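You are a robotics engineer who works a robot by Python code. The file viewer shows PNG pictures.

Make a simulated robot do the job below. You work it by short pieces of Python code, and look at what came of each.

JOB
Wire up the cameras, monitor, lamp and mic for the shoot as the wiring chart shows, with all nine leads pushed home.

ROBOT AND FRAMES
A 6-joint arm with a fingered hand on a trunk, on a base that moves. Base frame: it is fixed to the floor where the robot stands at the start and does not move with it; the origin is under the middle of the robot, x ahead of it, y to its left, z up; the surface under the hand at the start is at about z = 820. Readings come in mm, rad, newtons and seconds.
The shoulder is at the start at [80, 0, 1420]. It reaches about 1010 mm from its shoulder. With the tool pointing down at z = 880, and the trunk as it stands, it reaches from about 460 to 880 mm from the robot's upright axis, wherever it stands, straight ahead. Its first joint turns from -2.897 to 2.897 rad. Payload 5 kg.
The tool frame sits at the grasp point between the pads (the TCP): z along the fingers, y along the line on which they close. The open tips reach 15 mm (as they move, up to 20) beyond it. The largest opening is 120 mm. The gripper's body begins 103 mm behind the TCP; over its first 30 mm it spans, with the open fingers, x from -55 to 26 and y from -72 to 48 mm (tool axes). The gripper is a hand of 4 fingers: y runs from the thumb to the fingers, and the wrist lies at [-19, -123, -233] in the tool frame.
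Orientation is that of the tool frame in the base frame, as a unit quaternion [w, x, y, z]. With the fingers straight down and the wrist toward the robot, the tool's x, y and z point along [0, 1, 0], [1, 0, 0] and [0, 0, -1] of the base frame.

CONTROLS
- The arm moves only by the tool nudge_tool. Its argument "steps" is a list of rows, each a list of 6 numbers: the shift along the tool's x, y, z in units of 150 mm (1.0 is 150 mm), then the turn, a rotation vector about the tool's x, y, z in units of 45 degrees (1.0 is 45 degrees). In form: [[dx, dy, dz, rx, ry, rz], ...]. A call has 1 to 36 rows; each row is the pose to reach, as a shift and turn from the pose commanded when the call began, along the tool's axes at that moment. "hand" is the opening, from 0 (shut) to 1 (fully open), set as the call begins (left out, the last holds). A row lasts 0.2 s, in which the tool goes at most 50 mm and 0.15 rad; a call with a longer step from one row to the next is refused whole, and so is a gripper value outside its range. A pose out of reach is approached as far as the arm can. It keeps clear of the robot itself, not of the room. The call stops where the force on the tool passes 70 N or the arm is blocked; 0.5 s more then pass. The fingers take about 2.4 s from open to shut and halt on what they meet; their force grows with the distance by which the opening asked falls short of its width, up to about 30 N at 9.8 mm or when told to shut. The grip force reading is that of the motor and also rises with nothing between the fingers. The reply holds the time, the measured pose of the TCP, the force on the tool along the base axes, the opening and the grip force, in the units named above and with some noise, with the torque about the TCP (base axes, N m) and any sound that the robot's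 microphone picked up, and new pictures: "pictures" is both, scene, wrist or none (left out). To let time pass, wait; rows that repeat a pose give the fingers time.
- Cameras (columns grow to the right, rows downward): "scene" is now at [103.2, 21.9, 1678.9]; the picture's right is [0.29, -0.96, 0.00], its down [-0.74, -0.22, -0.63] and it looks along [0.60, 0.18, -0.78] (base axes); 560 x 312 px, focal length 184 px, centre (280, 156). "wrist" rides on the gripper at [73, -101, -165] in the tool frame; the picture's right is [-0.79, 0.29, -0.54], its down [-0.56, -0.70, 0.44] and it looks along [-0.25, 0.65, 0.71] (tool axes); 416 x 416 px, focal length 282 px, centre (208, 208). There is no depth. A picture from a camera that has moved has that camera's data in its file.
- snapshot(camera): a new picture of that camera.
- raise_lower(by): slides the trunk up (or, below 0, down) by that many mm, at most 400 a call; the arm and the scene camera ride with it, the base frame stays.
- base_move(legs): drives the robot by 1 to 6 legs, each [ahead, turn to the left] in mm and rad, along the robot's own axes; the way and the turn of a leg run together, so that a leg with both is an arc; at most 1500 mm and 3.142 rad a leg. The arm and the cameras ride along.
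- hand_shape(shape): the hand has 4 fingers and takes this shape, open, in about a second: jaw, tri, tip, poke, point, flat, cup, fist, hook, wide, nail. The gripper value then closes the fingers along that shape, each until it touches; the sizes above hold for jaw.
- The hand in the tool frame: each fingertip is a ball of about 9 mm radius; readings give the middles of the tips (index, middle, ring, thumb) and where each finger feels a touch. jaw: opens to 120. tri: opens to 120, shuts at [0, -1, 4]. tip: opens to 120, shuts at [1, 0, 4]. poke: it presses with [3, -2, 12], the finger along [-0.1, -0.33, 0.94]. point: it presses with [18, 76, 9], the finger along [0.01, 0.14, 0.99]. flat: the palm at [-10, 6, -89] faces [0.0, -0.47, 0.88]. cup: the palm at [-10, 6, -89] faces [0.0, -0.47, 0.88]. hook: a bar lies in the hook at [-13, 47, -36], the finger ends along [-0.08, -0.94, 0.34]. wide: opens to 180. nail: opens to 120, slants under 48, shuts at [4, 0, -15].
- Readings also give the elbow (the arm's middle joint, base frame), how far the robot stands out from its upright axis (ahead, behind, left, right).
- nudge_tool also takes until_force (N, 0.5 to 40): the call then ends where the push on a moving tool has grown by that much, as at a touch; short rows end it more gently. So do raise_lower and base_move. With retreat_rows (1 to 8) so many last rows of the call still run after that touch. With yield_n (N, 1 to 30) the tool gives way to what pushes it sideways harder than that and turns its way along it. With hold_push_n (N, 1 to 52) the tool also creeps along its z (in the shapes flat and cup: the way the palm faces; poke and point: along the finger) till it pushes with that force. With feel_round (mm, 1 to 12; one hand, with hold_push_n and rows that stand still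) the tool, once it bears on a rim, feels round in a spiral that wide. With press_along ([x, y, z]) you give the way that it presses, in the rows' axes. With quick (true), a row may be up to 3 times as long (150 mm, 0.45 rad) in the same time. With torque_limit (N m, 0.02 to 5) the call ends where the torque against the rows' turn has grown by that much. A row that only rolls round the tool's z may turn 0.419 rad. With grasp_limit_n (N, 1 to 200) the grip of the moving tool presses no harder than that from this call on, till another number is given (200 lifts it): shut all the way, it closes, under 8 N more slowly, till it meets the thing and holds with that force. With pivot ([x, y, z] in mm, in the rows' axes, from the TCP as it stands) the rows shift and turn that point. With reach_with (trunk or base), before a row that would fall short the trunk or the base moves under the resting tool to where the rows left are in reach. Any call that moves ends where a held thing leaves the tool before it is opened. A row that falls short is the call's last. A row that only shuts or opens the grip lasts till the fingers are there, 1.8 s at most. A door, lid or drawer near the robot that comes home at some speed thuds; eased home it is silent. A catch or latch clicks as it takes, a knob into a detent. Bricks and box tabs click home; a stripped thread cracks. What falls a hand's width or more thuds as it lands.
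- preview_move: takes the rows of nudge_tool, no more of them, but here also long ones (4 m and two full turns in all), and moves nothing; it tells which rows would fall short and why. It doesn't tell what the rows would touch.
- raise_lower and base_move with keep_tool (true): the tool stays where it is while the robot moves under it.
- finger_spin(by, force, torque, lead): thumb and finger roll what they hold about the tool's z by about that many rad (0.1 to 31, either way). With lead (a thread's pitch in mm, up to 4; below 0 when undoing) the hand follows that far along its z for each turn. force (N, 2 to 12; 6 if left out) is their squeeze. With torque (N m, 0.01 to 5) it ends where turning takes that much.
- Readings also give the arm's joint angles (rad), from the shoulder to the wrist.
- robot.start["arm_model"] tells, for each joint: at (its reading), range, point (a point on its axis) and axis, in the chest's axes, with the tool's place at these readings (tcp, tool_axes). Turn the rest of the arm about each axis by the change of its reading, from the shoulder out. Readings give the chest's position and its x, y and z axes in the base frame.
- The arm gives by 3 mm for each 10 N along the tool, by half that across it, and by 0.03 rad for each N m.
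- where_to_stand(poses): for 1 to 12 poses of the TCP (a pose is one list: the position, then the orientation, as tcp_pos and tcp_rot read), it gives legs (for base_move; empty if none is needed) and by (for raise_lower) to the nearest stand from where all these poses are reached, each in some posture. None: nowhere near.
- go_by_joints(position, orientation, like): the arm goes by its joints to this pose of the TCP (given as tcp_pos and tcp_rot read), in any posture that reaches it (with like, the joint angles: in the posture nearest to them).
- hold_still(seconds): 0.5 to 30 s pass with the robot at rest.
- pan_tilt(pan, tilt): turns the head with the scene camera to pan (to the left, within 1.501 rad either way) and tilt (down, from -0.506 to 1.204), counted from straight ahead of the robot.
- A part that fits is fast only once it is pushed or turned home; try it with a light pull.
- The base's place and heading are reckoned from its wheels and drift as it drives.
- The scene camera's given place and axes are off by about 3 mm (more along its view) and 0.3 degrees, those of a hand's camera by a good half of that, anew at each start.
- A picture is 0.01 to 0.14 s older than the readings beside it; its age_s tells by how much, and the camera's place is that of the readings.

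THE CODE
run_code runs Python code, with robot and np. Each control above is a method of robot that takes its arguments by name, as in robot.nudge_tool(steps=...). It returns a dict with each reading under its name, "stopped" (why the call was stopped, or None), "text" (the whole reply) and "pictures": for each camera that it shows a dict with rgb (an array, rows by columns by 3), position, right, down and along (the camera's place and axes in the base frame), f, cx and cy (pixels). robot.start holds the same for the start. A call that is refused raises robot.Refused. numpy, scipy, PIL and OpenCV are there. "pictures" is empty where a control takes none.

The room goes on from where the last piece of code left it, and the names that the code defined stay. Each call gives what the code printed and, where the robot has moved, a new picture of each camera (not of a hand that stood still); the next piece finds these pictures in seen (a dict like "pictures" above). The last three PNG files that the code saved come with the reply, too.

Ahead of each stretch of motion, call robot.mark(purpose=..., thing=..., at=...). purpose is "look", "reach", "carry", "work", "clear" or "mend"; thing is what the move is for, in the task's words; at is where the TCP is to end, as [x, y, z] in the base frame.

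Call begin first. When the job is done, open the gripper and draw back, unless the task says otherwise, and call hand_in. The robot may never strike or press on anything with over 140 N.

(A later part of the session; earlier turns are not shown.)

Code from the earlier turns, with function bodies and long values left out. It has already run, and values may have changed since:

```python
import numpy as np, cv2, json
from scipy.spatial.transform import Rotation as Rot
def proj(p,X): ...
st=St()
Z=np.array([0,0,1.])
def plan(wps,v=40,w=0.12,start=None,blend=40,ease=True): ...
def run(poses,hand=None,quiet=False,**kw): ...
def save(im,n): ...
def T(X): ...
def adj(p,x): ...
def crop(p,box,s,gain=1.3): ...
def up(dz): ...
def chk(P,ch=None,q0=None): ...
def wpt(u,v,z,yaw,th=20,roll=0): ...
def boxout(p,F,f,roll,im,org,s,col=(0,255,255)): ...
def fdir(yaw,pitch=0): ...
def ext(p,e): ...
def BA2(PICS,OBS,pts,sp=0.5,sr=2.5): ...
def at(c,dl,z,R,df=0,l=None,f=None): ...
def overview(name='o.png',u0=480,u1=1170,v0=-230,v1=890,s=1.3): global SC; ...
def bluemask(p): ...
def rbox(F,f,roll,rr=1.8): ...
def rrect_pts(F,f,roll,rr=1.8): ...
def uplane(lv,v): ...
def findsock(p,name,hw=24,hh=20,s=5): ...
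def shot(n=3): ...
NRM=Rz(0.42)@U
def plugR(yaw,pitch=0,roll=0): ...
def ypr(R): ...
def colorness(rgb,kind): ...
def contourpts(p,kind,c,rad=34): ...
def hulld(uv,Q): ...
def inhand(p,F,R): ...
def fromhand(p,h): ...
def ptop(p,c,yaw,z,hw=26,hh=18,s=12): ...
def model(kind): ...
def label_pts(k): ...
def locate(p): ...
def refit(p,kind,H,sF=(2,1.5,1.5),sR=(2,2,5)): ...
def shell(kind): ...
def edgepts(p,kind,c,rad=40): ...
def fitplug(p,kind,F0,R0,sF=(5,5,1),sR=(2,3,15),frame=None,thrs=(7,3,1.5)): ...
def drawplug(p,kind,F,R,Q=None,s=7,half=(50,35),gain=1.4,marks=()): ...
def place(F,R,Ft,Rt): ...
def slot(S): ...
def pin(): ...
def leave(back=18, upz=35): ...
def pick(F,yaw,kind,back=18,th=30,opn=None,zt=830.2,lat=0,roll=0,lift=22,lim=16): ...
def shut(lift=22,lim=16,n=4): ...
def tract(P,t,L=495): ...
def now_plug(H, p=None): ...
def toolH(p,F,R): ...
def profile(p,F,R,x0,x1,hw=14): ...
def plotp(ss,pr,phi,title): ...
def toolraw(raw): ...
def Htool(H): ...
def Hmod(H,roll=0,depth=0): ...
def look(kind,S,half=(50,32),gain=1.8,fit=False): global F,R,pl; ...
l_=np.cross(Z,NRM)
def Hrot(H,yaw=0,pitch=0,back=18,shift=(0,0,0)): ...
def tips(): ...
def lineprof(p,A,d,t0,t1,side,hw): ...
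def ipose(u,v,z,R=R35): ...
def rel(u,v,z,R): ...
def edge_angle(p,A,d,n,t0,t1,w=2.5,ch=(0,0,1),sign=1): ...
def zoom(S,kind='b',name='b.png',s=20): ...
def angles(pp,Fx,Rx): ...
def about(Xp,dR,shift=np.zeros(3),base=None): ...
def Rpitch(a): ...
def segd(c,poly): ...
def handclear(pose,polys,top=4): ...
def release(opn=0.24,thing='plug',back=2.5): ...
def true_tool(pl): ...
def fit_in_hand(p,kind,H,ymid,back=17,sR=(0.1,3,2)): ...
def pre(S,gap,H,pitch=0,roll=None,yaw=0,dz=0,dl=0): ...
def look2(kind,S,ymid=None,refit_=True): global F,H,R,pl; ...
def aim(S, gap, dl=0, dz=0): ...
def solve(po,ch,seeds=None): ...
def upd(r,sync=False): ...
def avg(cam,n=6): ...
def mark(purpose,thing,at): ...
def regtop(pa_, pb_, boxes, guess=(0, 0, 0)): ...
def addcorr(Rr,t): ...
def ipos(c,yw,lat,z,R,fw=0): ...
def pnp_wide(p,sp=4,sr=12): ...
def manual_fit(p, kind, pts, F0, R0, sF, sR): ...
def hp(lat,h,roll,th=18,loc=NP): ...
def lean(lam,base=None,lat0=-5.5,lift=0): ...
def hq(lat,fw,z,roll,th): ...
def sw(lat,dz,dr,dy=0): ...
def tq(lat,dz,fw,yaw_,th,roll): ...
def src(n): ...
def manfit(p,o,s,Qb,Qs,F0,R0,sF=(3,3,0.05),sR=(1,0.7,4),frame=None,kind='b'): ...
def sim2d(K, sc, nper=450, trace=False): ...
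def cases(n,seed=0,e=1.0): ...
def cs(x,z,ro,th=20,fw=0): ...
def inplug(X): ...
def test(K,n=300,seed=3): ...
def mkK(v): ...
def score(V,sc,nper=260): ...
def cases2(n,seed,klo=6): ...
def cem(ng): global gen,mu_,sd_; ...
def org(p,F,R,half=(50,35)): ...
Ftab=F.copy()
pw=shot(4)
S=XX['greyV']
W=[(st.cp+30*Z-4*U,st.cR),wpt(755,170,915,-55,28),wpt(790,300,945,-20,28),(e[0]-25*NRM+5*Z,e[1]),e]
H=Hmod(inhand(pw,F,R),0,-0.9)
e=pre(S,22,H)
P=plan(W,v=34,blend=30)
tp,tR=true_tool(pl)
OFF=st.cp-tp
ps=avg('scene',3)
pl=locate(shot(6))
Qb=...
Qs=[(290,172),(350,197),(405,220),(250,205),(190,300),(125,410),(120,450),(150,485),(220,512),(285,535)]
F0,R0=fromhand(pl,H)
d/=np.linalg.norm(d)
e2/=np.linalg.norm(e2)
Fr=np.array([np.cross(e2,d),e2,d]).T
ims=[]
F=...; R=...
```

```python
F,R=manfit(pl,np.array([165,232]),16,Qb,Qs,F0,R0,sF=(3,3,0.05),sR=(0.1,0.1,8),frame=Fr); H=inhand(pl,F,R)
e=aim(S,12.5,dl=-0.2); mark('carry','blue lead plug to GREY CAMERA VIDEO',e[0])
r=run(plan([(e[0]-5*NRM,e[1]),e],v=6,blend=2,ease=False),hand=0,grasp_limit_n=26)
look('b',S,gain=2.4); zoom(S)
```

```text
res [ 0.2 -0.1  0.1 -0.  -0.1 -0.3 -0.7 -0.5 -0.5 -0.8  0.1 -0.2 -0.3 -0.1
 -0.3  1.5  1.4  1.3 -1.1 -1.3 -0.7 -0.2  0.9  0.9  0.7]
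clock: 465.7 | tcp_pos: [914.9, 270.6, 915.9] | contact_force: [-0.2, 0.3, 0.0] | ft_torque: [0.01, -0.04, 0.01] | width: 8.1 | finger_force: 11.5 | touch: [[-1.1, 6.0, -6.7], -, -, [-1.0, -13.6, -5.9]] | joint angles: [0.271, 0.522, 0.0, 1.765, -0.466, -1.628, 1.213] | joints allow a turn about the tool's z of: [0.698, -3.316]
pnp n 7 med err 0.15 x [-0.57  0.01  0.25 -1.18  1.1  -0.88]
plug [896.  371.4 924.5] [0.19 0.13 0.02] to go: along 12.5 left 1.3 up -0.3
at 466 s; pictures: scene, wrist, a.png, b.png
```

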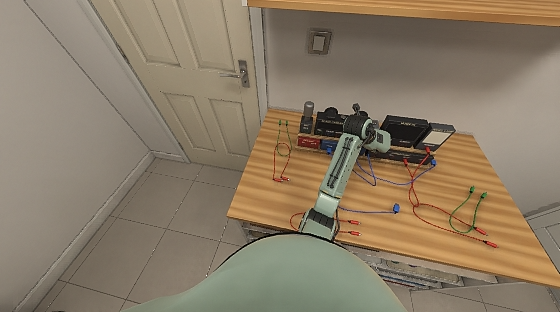

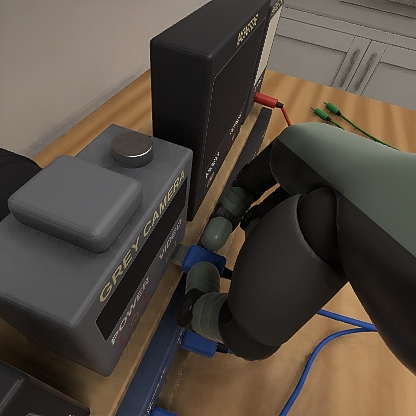

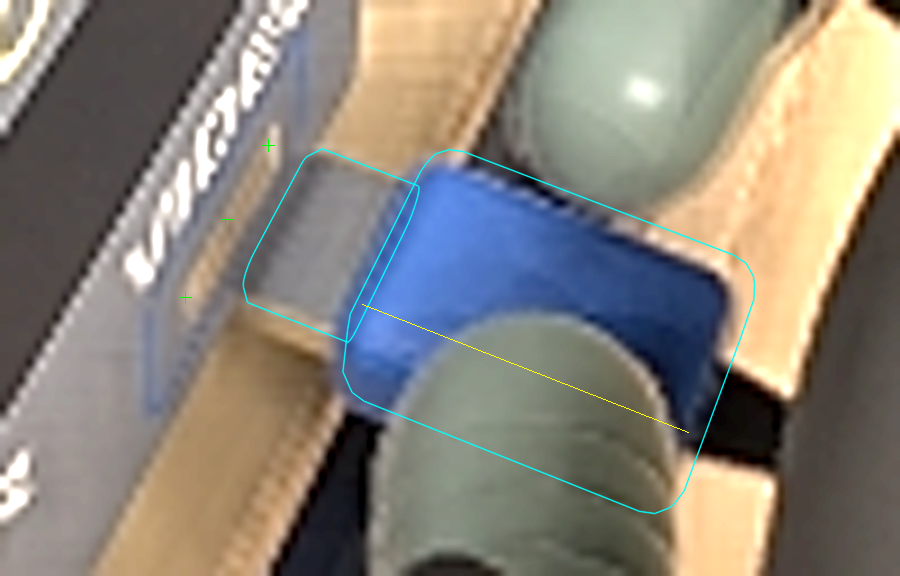

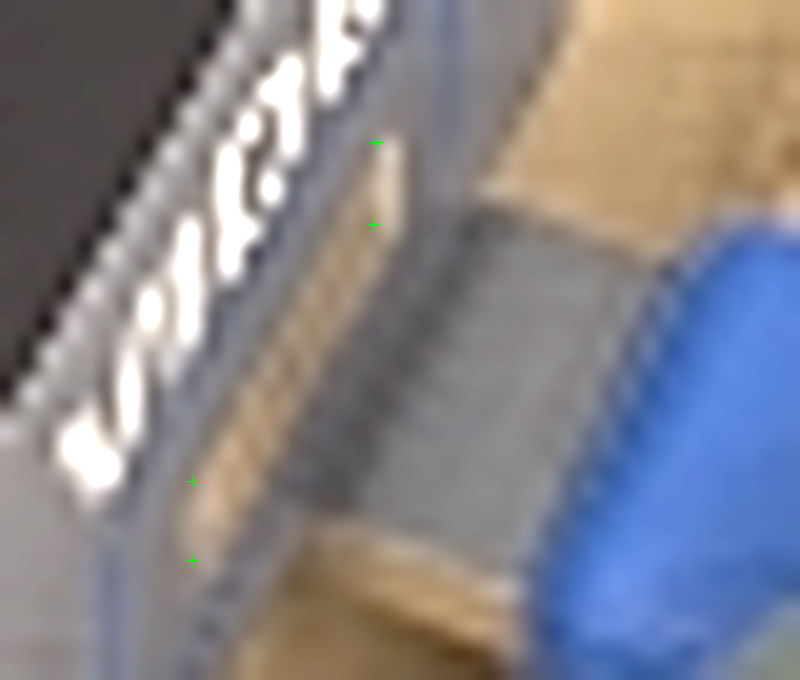

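```python
pl=locate(shot(6)); save(crop(pl,(165,232,245,292),16,2.4),'a.png'); print(st.r['fingertips'])
```

```text
pnp n 7 med err 0.15 x [-0.08  0.02  0.1  -0.46 -0.03 -0.42]
[[5.3, 13.4, -14.4], [-10.6, -2.1, -69.9], [-33.1, -5.0, -79.0], [3.1, -19.7, -14.9]]
at 466 s; pictures: a.png
```

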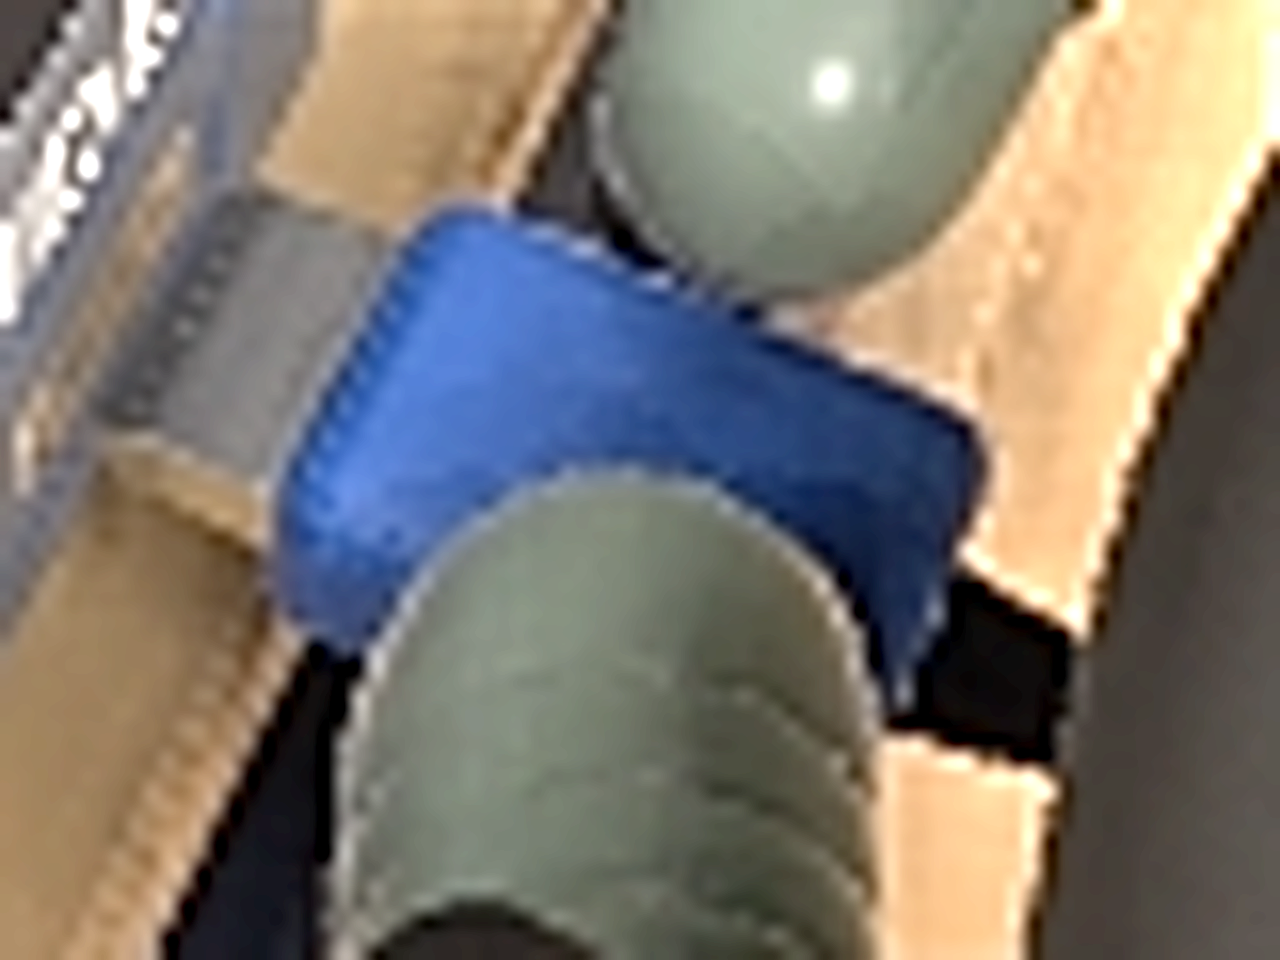

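```python
Qb=[(455,203),(510,215),(640,268),(770,322),(870,368),(960,412),(987,460),(965,535),(940,620),(905,705),(415,228),(272,530),(270,595),(300,638),(350,658)]
Qs=[(258,188),(320,208),(380,235),(215,215),(160,310),(100,415),(98,455),(130,490),(200,525),(258,555)]
F0,R0=fromhand(pl,Hmod(H,0,1.1))
F,R=manfit(pl,np.array([165,232]),16,Qb,Qs,F0,R0,sF=(3,3,0.05),sR=(0.1,1.0,2),frame=Fr); H=inhand(pl,F,R); d=S-F; print(ypr(R),d@NRM,d@l_,d[2]); t=Htool(H); print(t[0]-16.5*t[1][:,0])
save(drawplug(pl,'b',F,R,None,s=12,half=(42,30),gain=2.4,marks=slot(S)),'a.png')
```

```text
res [ 0.  -0.   0.   0.  -0.2 -0.5 -0.6 -0.6 -0.1 -0.1  0.2 -0.  -0.2 -0.2
 -0.4  0.8  1.1  1.  -0.5 -0.6 -0.3 -0.1  0.8  1.1  1.4]
[-1.16  0.74  0.1 ] 11.436045770697273 0.8387333095624165 1.1647728669317985
[-0.91 -3.39 -6.88]
at 466 s; pictures: a.png
```

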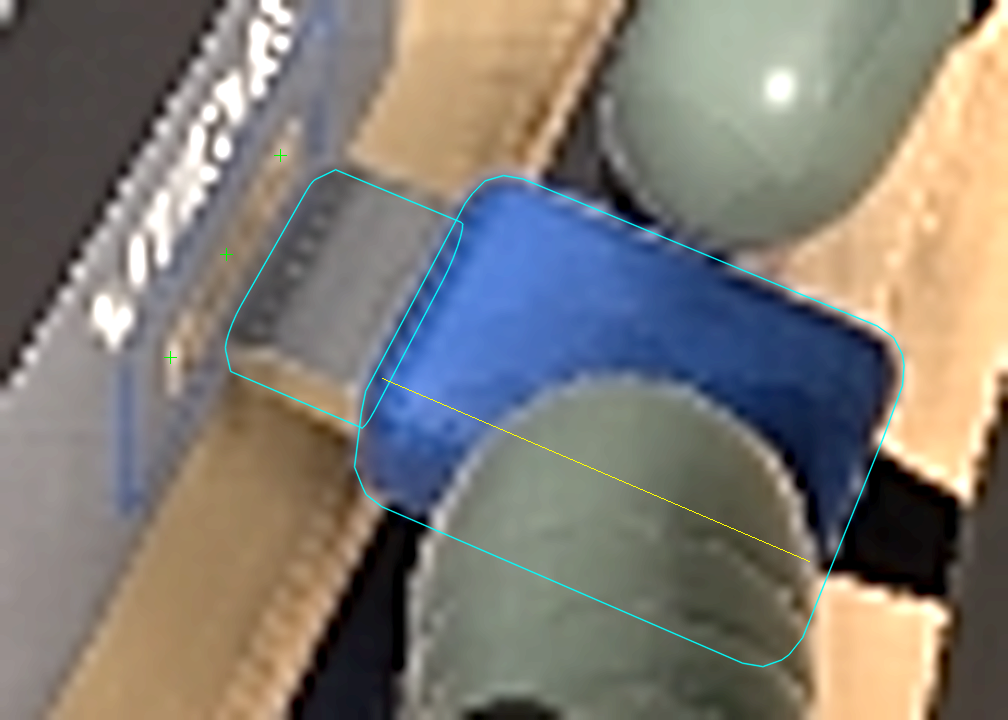

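```python
e=aim(S,11.4,dl=-0.1,dz=0.1); b0=e[0]; mark('work','push the blue plug into GREY CAMERA VIDEO',b0+11.4*NRM)
r=run([(b0+d*NRM,e[1]) for d in (0,1.5,3,4.5,6,7.5)],until_force=3)
look('b',S,gain=2.4); zoom(S)
```

```text
STOPPED stopped in row 5: the force on the tool changed by as much as was asked; the commanded pose now lies on the row's line, as far along as the tool got
clock: 467.5 | tcp_pos: [918.1, 269.7, 919.0] | contact_force: [-0.2, 0.1, -0.1] | ft_torque: [0.03, 0.0, -0.02] | width: 8.8 | finger_force: 15.8 | touch: [[-1.0, 6.0, -7.1], -, -, [-0.5, -13.7, -5.3]] | joint angles: [0.278, 0.532, 0.0, 1.756, -0.449, -1.627, 1.183] | joints allow a turn about the tool's z of: [0.698, -3.316] | stopped in row 5: the force on the tool changed by as much as was asked; the commanded pose now lies on the row's line, as far along as the tool got
pnp n 6 med err 0.17 x [-0.21 -0.09  0.48 -2.01 -0.51 -0.48]
plug [899.3 371.4 924.6] [ 0.28  0.38 -0.13] to go: along 9.2 left 1.4 up -0.3
at 468 s; pictures: scene, wrist, a.png, b.png
```

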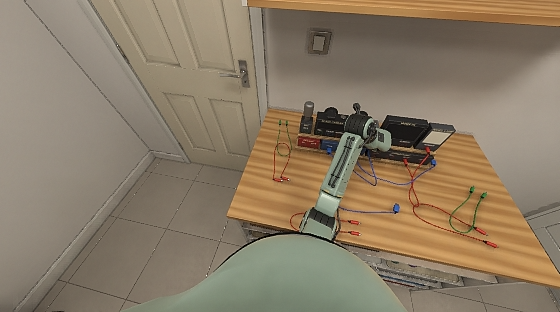

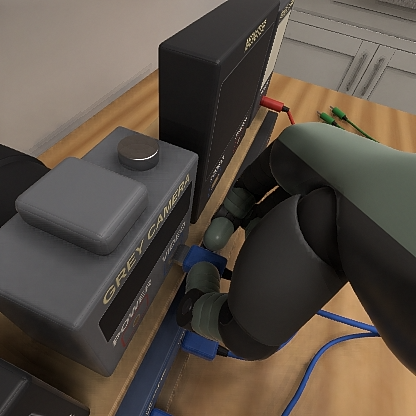

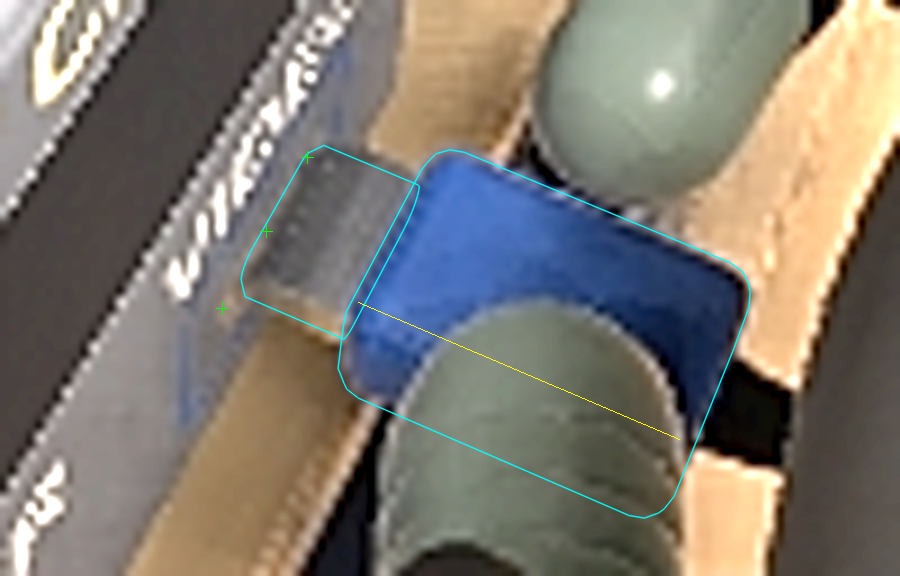

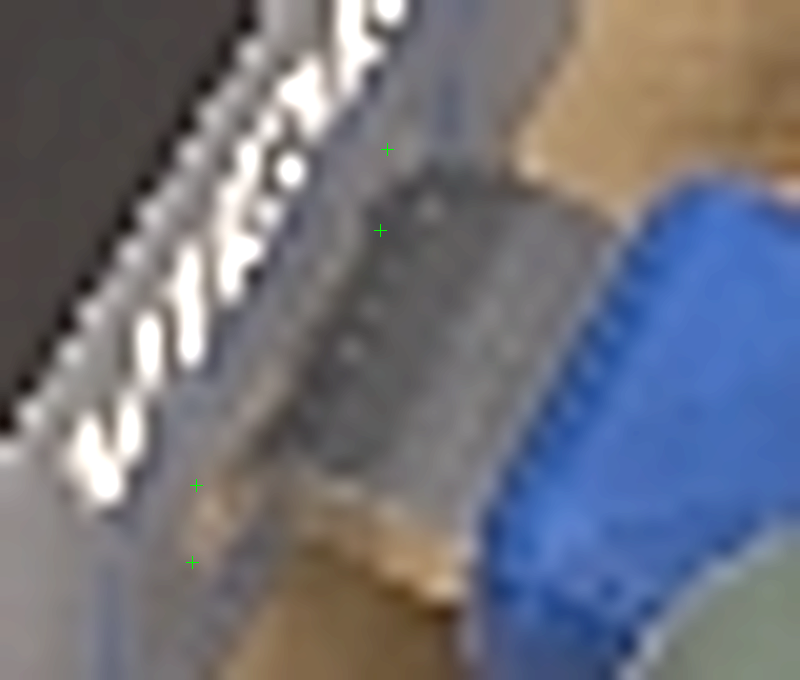

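```python
b0=st.cp.copy(); b1_=b0+1.9*l_+0.1*Z
r=run([(b0-2.5*NRM,st.cR),(b1_-2.5*NRM,st.cR)]+[(b1_+d*NRM,st.cR) for d in (-1,0.5,2,3.5)],until_force=3)
look('b',S,gain=2.4); zoom(S)
```

```text
STOPPED stopped in row 6: the force on the tool changed by as much as was asked; the commanded pose now lies on the row's line, as far along as the tool got
clock: 469.4 | tcp_pos: [919.6, 272.0, 920.0] | contact_force: [-0.6, 0.3, 0.3] | ft_torque: [-0.01, -0.01, -0.05] | width: 8.1 | finger_force: 17.9 | touch: [[-1.2, 5.9, -7.2], -, -, [-1.8, -12.6, -6.5]] | joint angles: [0.272, 0.534, 0.0, 1.754, -0.45, -1.628, 1.187] | joints allow a turn about the tool's z of: [0.698, -3.316] | stopped in row 6: the force on the tool changed by as much as was asked; the commanded pose now lies on the row's line, as far along as the tool got
pnp n 8 med err 0.21 x [-0.13 -0.49  0.08 -3.83  0.07 -0.42]
plug [900.7 374.2 926.4] [ 0.35  0.27 -0.19] to go: along 7.8 left -1.4 up -2.1
at 469 s; pictures: scene, wrist, a.png, b.png
```

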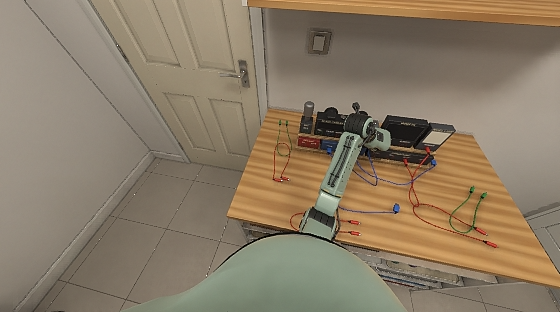

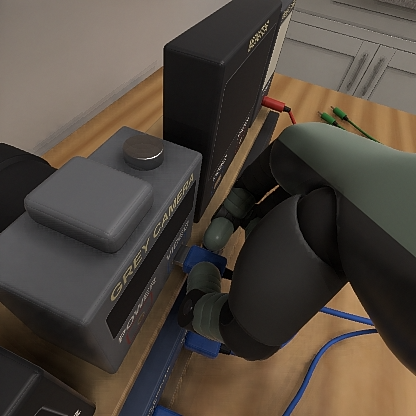

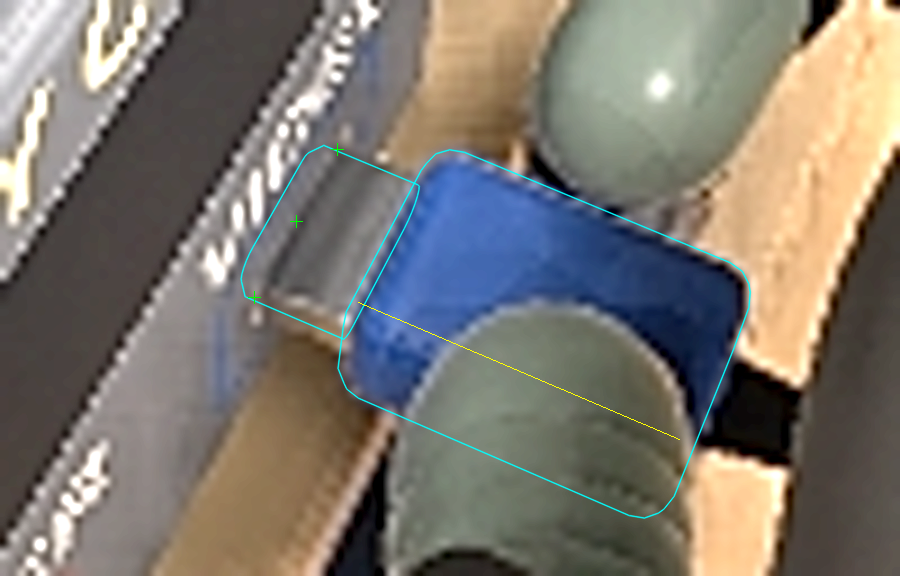

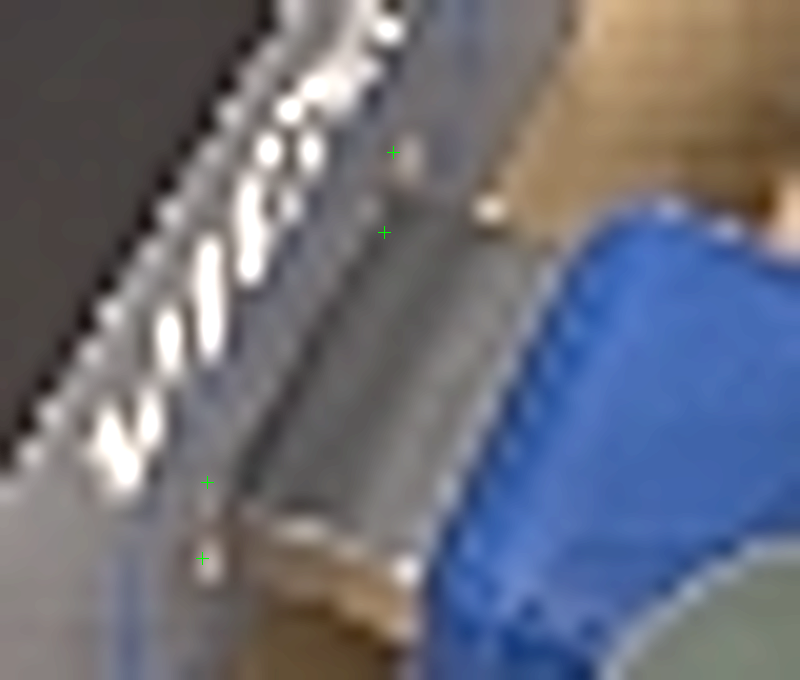

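```python
b0=st.cp-0.7*l_
r=run([(b0+d*NRM,st.cR) for d in (-0.5,1,2.5,4,5.5)],until_force=6.5)
look('b',S,gain=2.4); zoom(S)
```

```text
STOPPED stopped in row 5: the force on the tool changed by as much as was asked; the commanded pose now lies on the row's line, as far along as the tool got
clock: 471.2 | tcp_pos: [921.5, 269.6, 918.7] | contact_force: [-4.0, 1.2, 0.4] | ft_torque: [0.01, -0.05, 0.08] | width: 8.1 | finger_force: 26.2 | touch: [[-1.2, 7.2, -6.2], -, -, [-1.6, -12.0, -5.9]] | joint angles: [0.274, 0.539, 0.0, 1.742, -0.45, -1.621, 1.189] | joints allow a turn about the tool's z of: [0.698, -3.316] | stopped in row 5: the force on the tool changed by as much as was asked; the commanded pose now lies on the row's line, as far along as the tool got
pnp n 7 med err 0.28 x [-0.48 -0.61  0.05 -1.91  1.22 -1.55]
plug [903.  372.2 925. ] [ 0.31  0.31 -0.08] to go: along 5.5 left 0.5 up -0.8
at 471 s; pictures: scene, wrist, a.png, b.png
```

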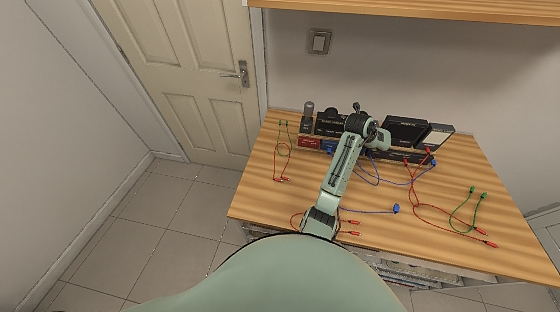

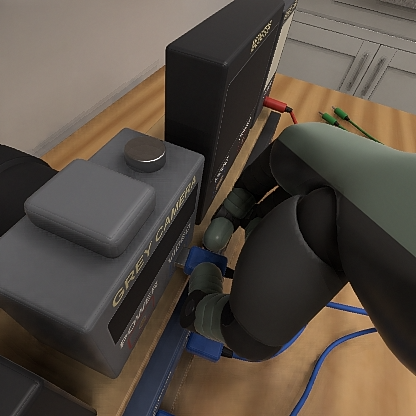

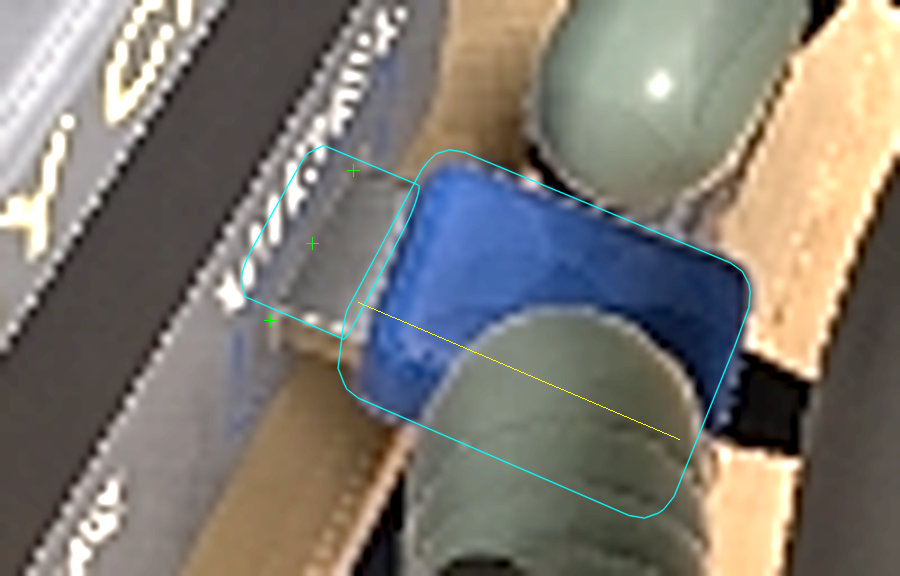

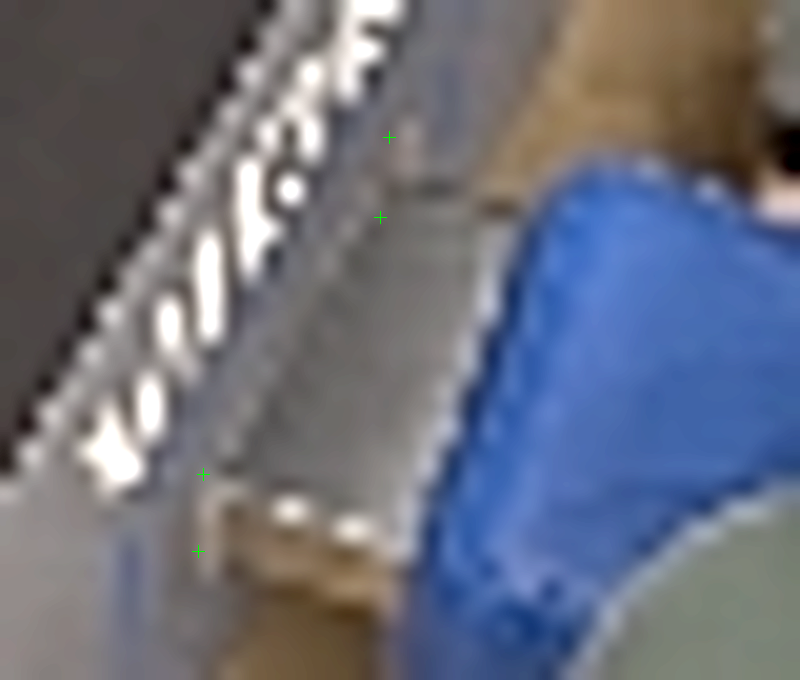

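```python
b0=st.cp.copy()
r=run([(b0-2*NRM,st.cR),(b0-4*NRM-0.7*l_,st.cR)])
look('b',S,gain=2.4); zoom(S); save(crop(pl,(165,232,245,292),16,2.4),'c.png')
```

```text
clock: 472.6 | tcp_pos: [918.2, 271.3, 919.5] | contact_force: [-0.4, 0.7, 0.4] | ft_torque: [-0.01, 0.02, -0.01] | width: 8.0 | finger_force: 11.7 | touch: [[1.2, 5.9, -8.0], -, -, [-0.8, -12.4, -5.5]] | joint angles: [0.276, 0.532, 0.0, 1.754, -0.449, -1.625, 1.183] | joints allow a turn about the tool's z of: [0.698, -3.316]
pnp n 8 med err 0.21 x [-0.15 -0.87  0.15 -3.52 -0.06 -1.97]
plug [900.  371.8 924. ] [ 0.31  0.39 -0.23] to go: along 8.5 left 1.0 up 0.3
at 473 s; pictures: scene, wrist, a.png, b.png, c.png
```

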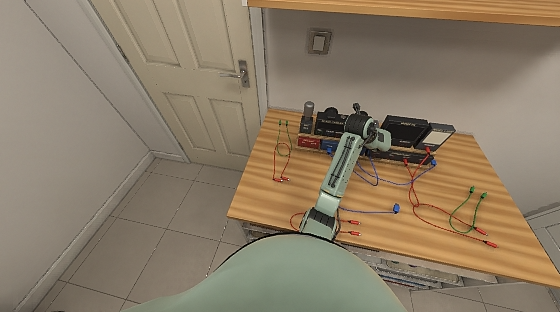

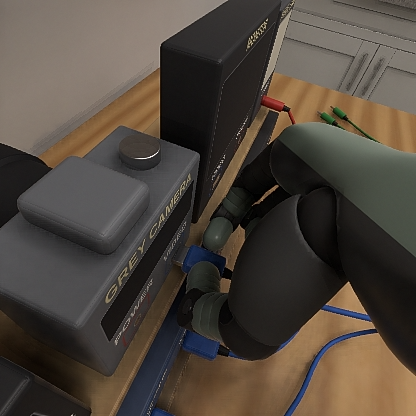

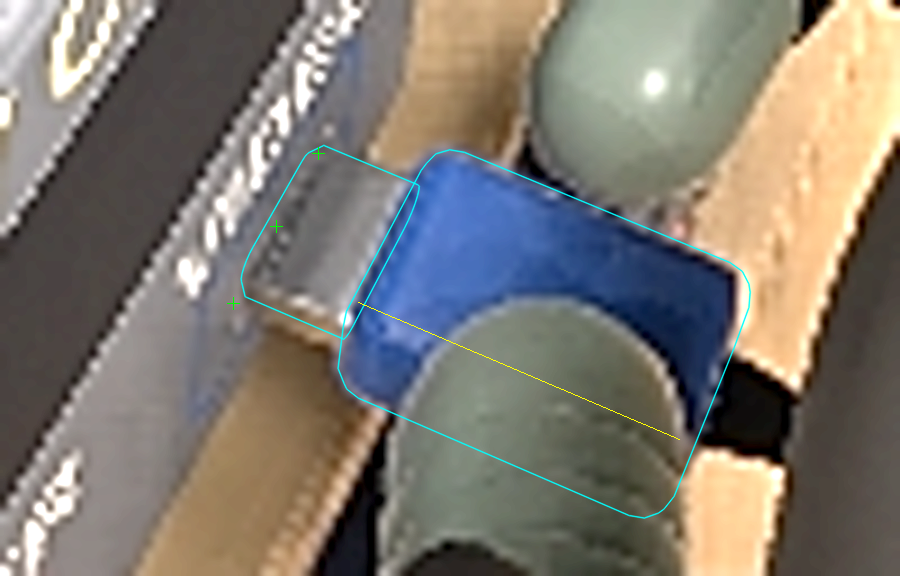

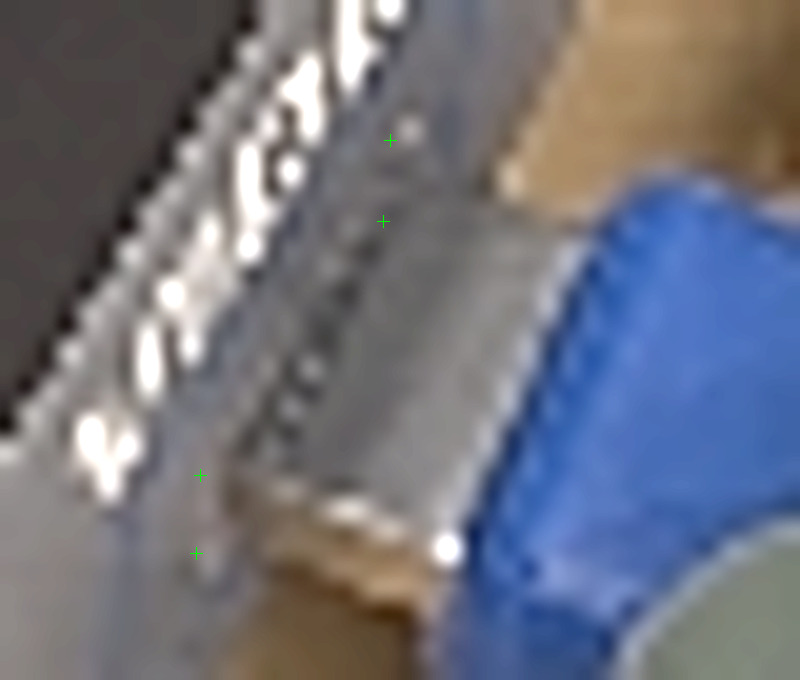

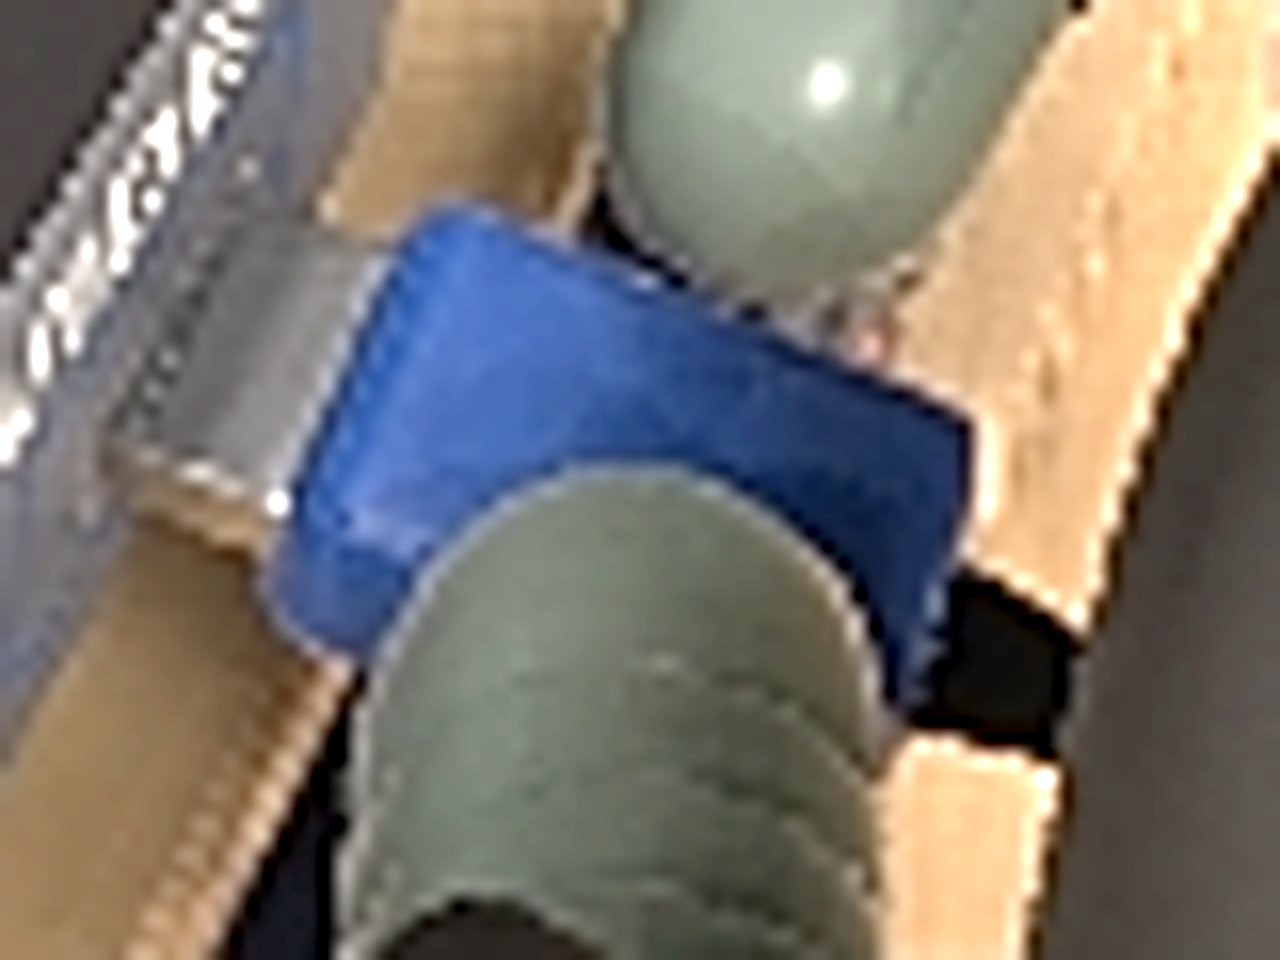

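```python
Qb=[(458,198),(520,222),(600,258),(740,318),(840,360),(950,408),(975,445),(965,530),(940,620),(915,700),(415,222),(385,268),(345,355),(302,455),(280,515),(258,595),(290,640),(350,665)]
Qs=[(270,222),(320,232),(370,245),(100,450),(130,505),(190,535),(245,560)]
F0,R0=fromhand(pl,H); ims=[]
for sR in ((0.1,10,10),(10,10,10)):
    F,R=manfit(pl,np.array([165,232]),16,Qb,Qs,F0,R0,sF=(3,3,0.05),sR=sR,frame=Fr); tip=F+9*R[:,0]; d=S-tip; print(ypr(R),'tip to go',d@NRM,d@l_,d[2]); ims.append(drawplug(pl,'b',F,R,None,s=9,half=(40,30),gain=2.4,marks=slot(S)))
save(np.hstack(ims),'a.png')
```

```text
res [ 0.5  0.3  0.1 -0.1 -0.2 -0.3 -0.3  0.1  0.3  0.3 -0.   0.1  0.2  0.2
  0.1  0.1 -0.3 -0.4 -0.3  0.3  0.8 -0.8  0.9  1.3  1.4]
[ 4.41  5.94 -0.46] tip to go -0.7906486892525916 0.007977980840374075 -0.5137712923564095
res [ 0.7  0.5  0.2 -0.  -0.1 -0.3 -0.5 -0.   0.3  0.4 -0.1 -0.   0.2  0.3
  0.1  0.2 -0.2 -0.3 -0.5  0.   0.4 -0.9  0.1  0.4  0.6]
[  4.55   5.44 -11.69] tip to go -0.7833868680899477 -0.16574241864987038 -0.34558319931340975
at 473 s; pictures: a.png
```

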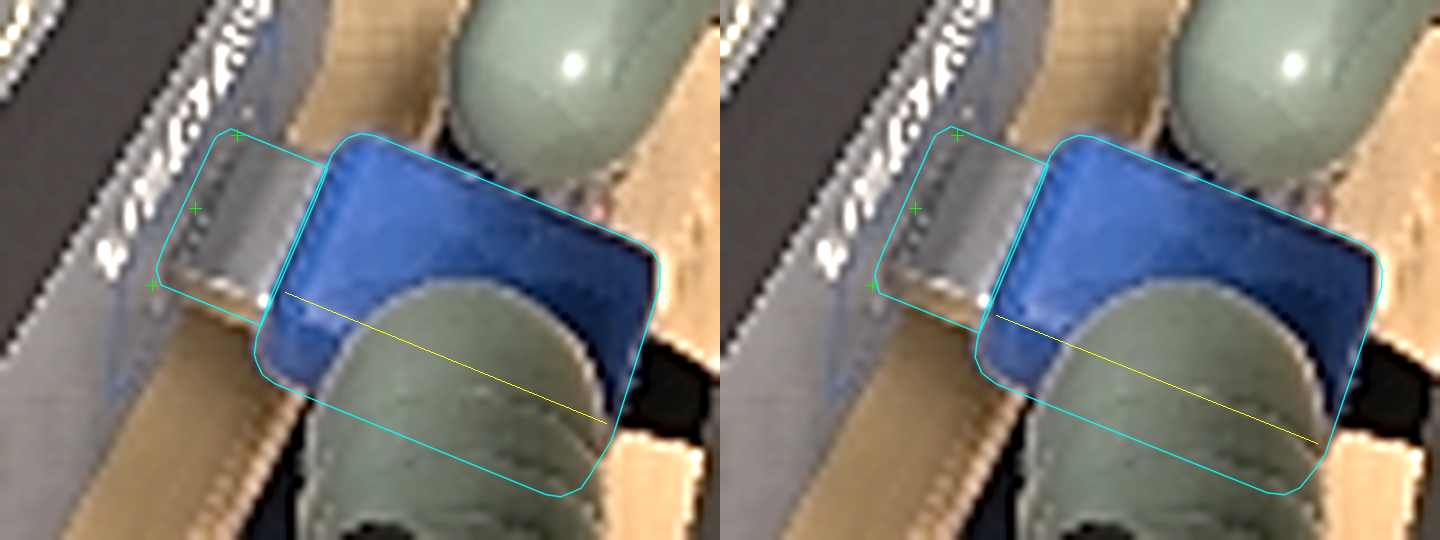

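```python
F,R=manfit(pl,np.array([165,232]),16,Qb,Qs,F0,R0@Rot.from_rotvec([np.radians(-8),0,0]).as_matrix(),sF=(3,3,0.05),sR=(0.1,10,10),frame=Fr); H=inhand(pl,F,R); print(ypr(R))
tp,tR=true_tool(pl); tip=F+9*R[:,0]; dR=plugR(0.42)@R.T; off_=st.cp-tp
def tipat(gap,dl=0,dz=0,f=1):
    D=Rot.from_rotvec(f*Rot.from_matrix(dR).as_rotvec()).as_matrix(); return (S-gap*NRM+dl*l_+dz*Z+D@(tp-tip)+off_,D@cR0)
cR0=st.cR.copy()
r=run([tipat(1.2,0,0,0.4),tipat(1.8,-0.3,0,1),tipat(1.2,-0.3,0,1)],quiet=True)
look('b',S,gain=2.4); zoom(S)
```

```text
res [ 0.6  0.4  0.2 -0.1 -0.2 -0.3 -0.5  0.   0.3  0.4 -0.1  0.   0.2  0.3
  0.1  0.2 -0.3 -0.4 -0.4  0.2  0.6 -0.9  0.2  0.6  0.7]
[ 4.69  5.77 -8.47]
pnp n 1 med err 0.14 x [-0.06  0.78 -0.08  4.51  0.51  1.49]
plug [897.5 375.5 924.2] [ 0.64 -0.45  0.46] to go: along 11.0 left -2.8 up 0.1
at 474 s; pictures: scene, wrist, a.png, b.png
```

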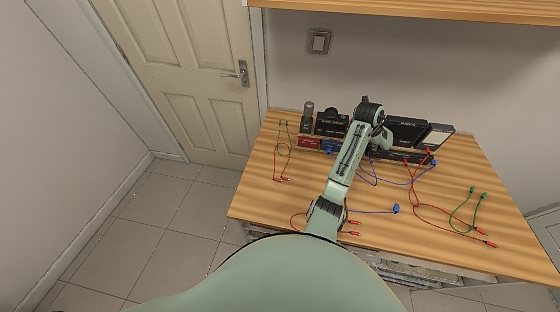

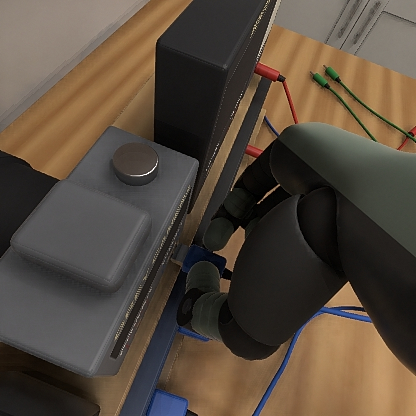

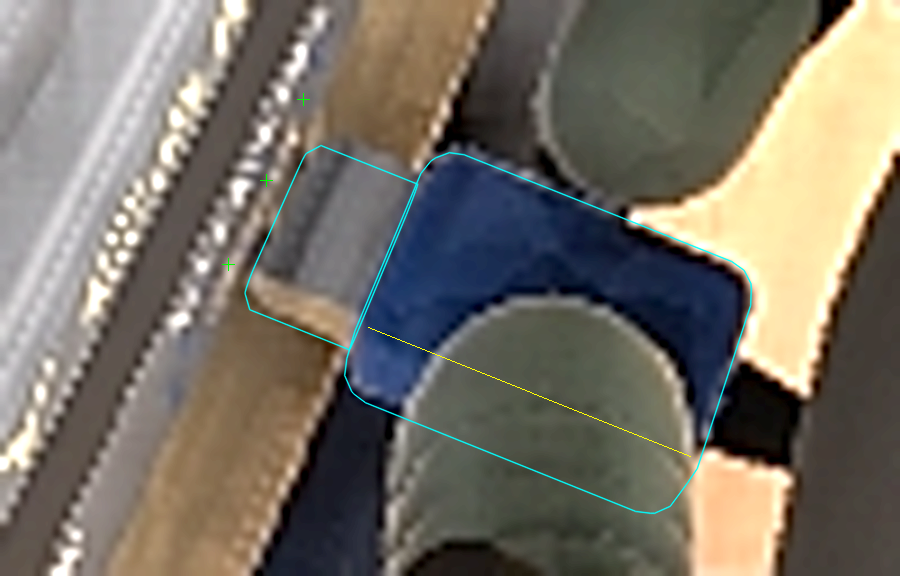

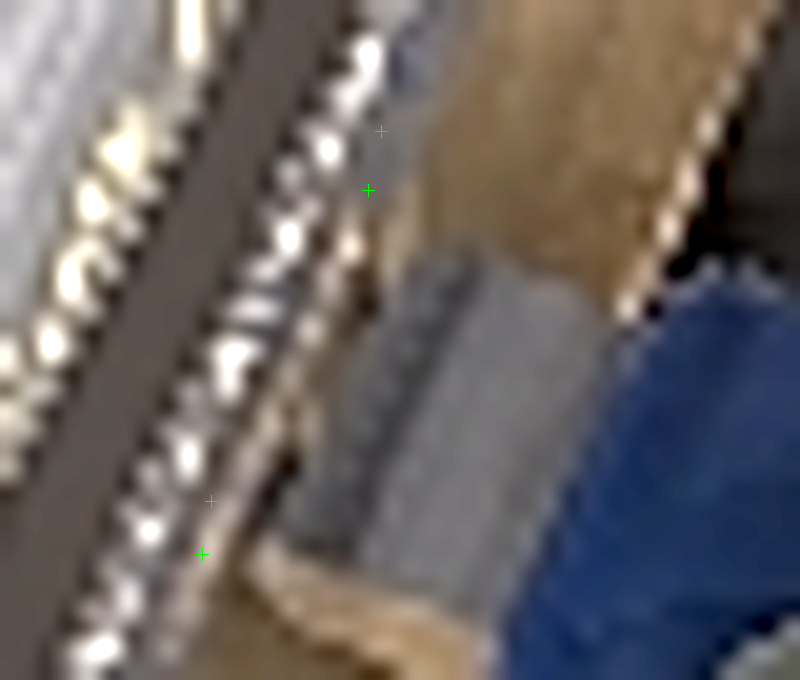

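```python
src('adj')
p0=shot(6); pl=adj(p0,np.array([-0.2,-0.65,0.15,-2.8,0.2,-1.3])); F,R=fromhand(pl,H); d=S-F; print(ypr(R),d@NRM,d@l_,d[2],T(pl['position']))
c_=proj(pl,S); box=(int(c_[0]-24),int(c_[1]-30),int(c_[0]+30),int(c_[1]+30)); im=crop(pl,box,16,2.4); im2=im.copy()
def poly(im,X,col): cv2.polylines(im,[np.round((proj(pl,X)-box[:2])*16*16).astype(np.int32)],True,col,1,cv2.LINE_AA,4)
poly(im2,np.array([S+a*l_+b*Z+0.5*-NRM for a,b in ((8.2,3.3),(-8.2,3.3),(-8.2,-3.3),(8.2,-3.3))]),(0,255,0))
poly(im2,np.array([S+a*l_+b*Z for a,b in ((13,8.5),(-13,8.5),(-13,-8.5),(13,-8.5))]),(255,0,255))
save(np.hstack([im,im2]),'a.png'); save(crop(pl,(0,60,300,416),3,1.8),'b.png')
```

```text
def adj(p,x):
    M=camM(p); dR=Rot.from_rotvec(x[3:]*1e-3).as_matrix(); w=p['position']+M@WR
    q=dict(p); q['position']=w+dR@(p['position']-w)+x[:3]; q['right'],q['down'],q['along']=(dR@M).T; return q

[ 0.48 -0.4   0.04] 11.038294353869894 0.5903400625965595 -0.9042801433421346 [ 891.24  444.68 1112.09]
at 474 s; pictures: a.png, b.png
```

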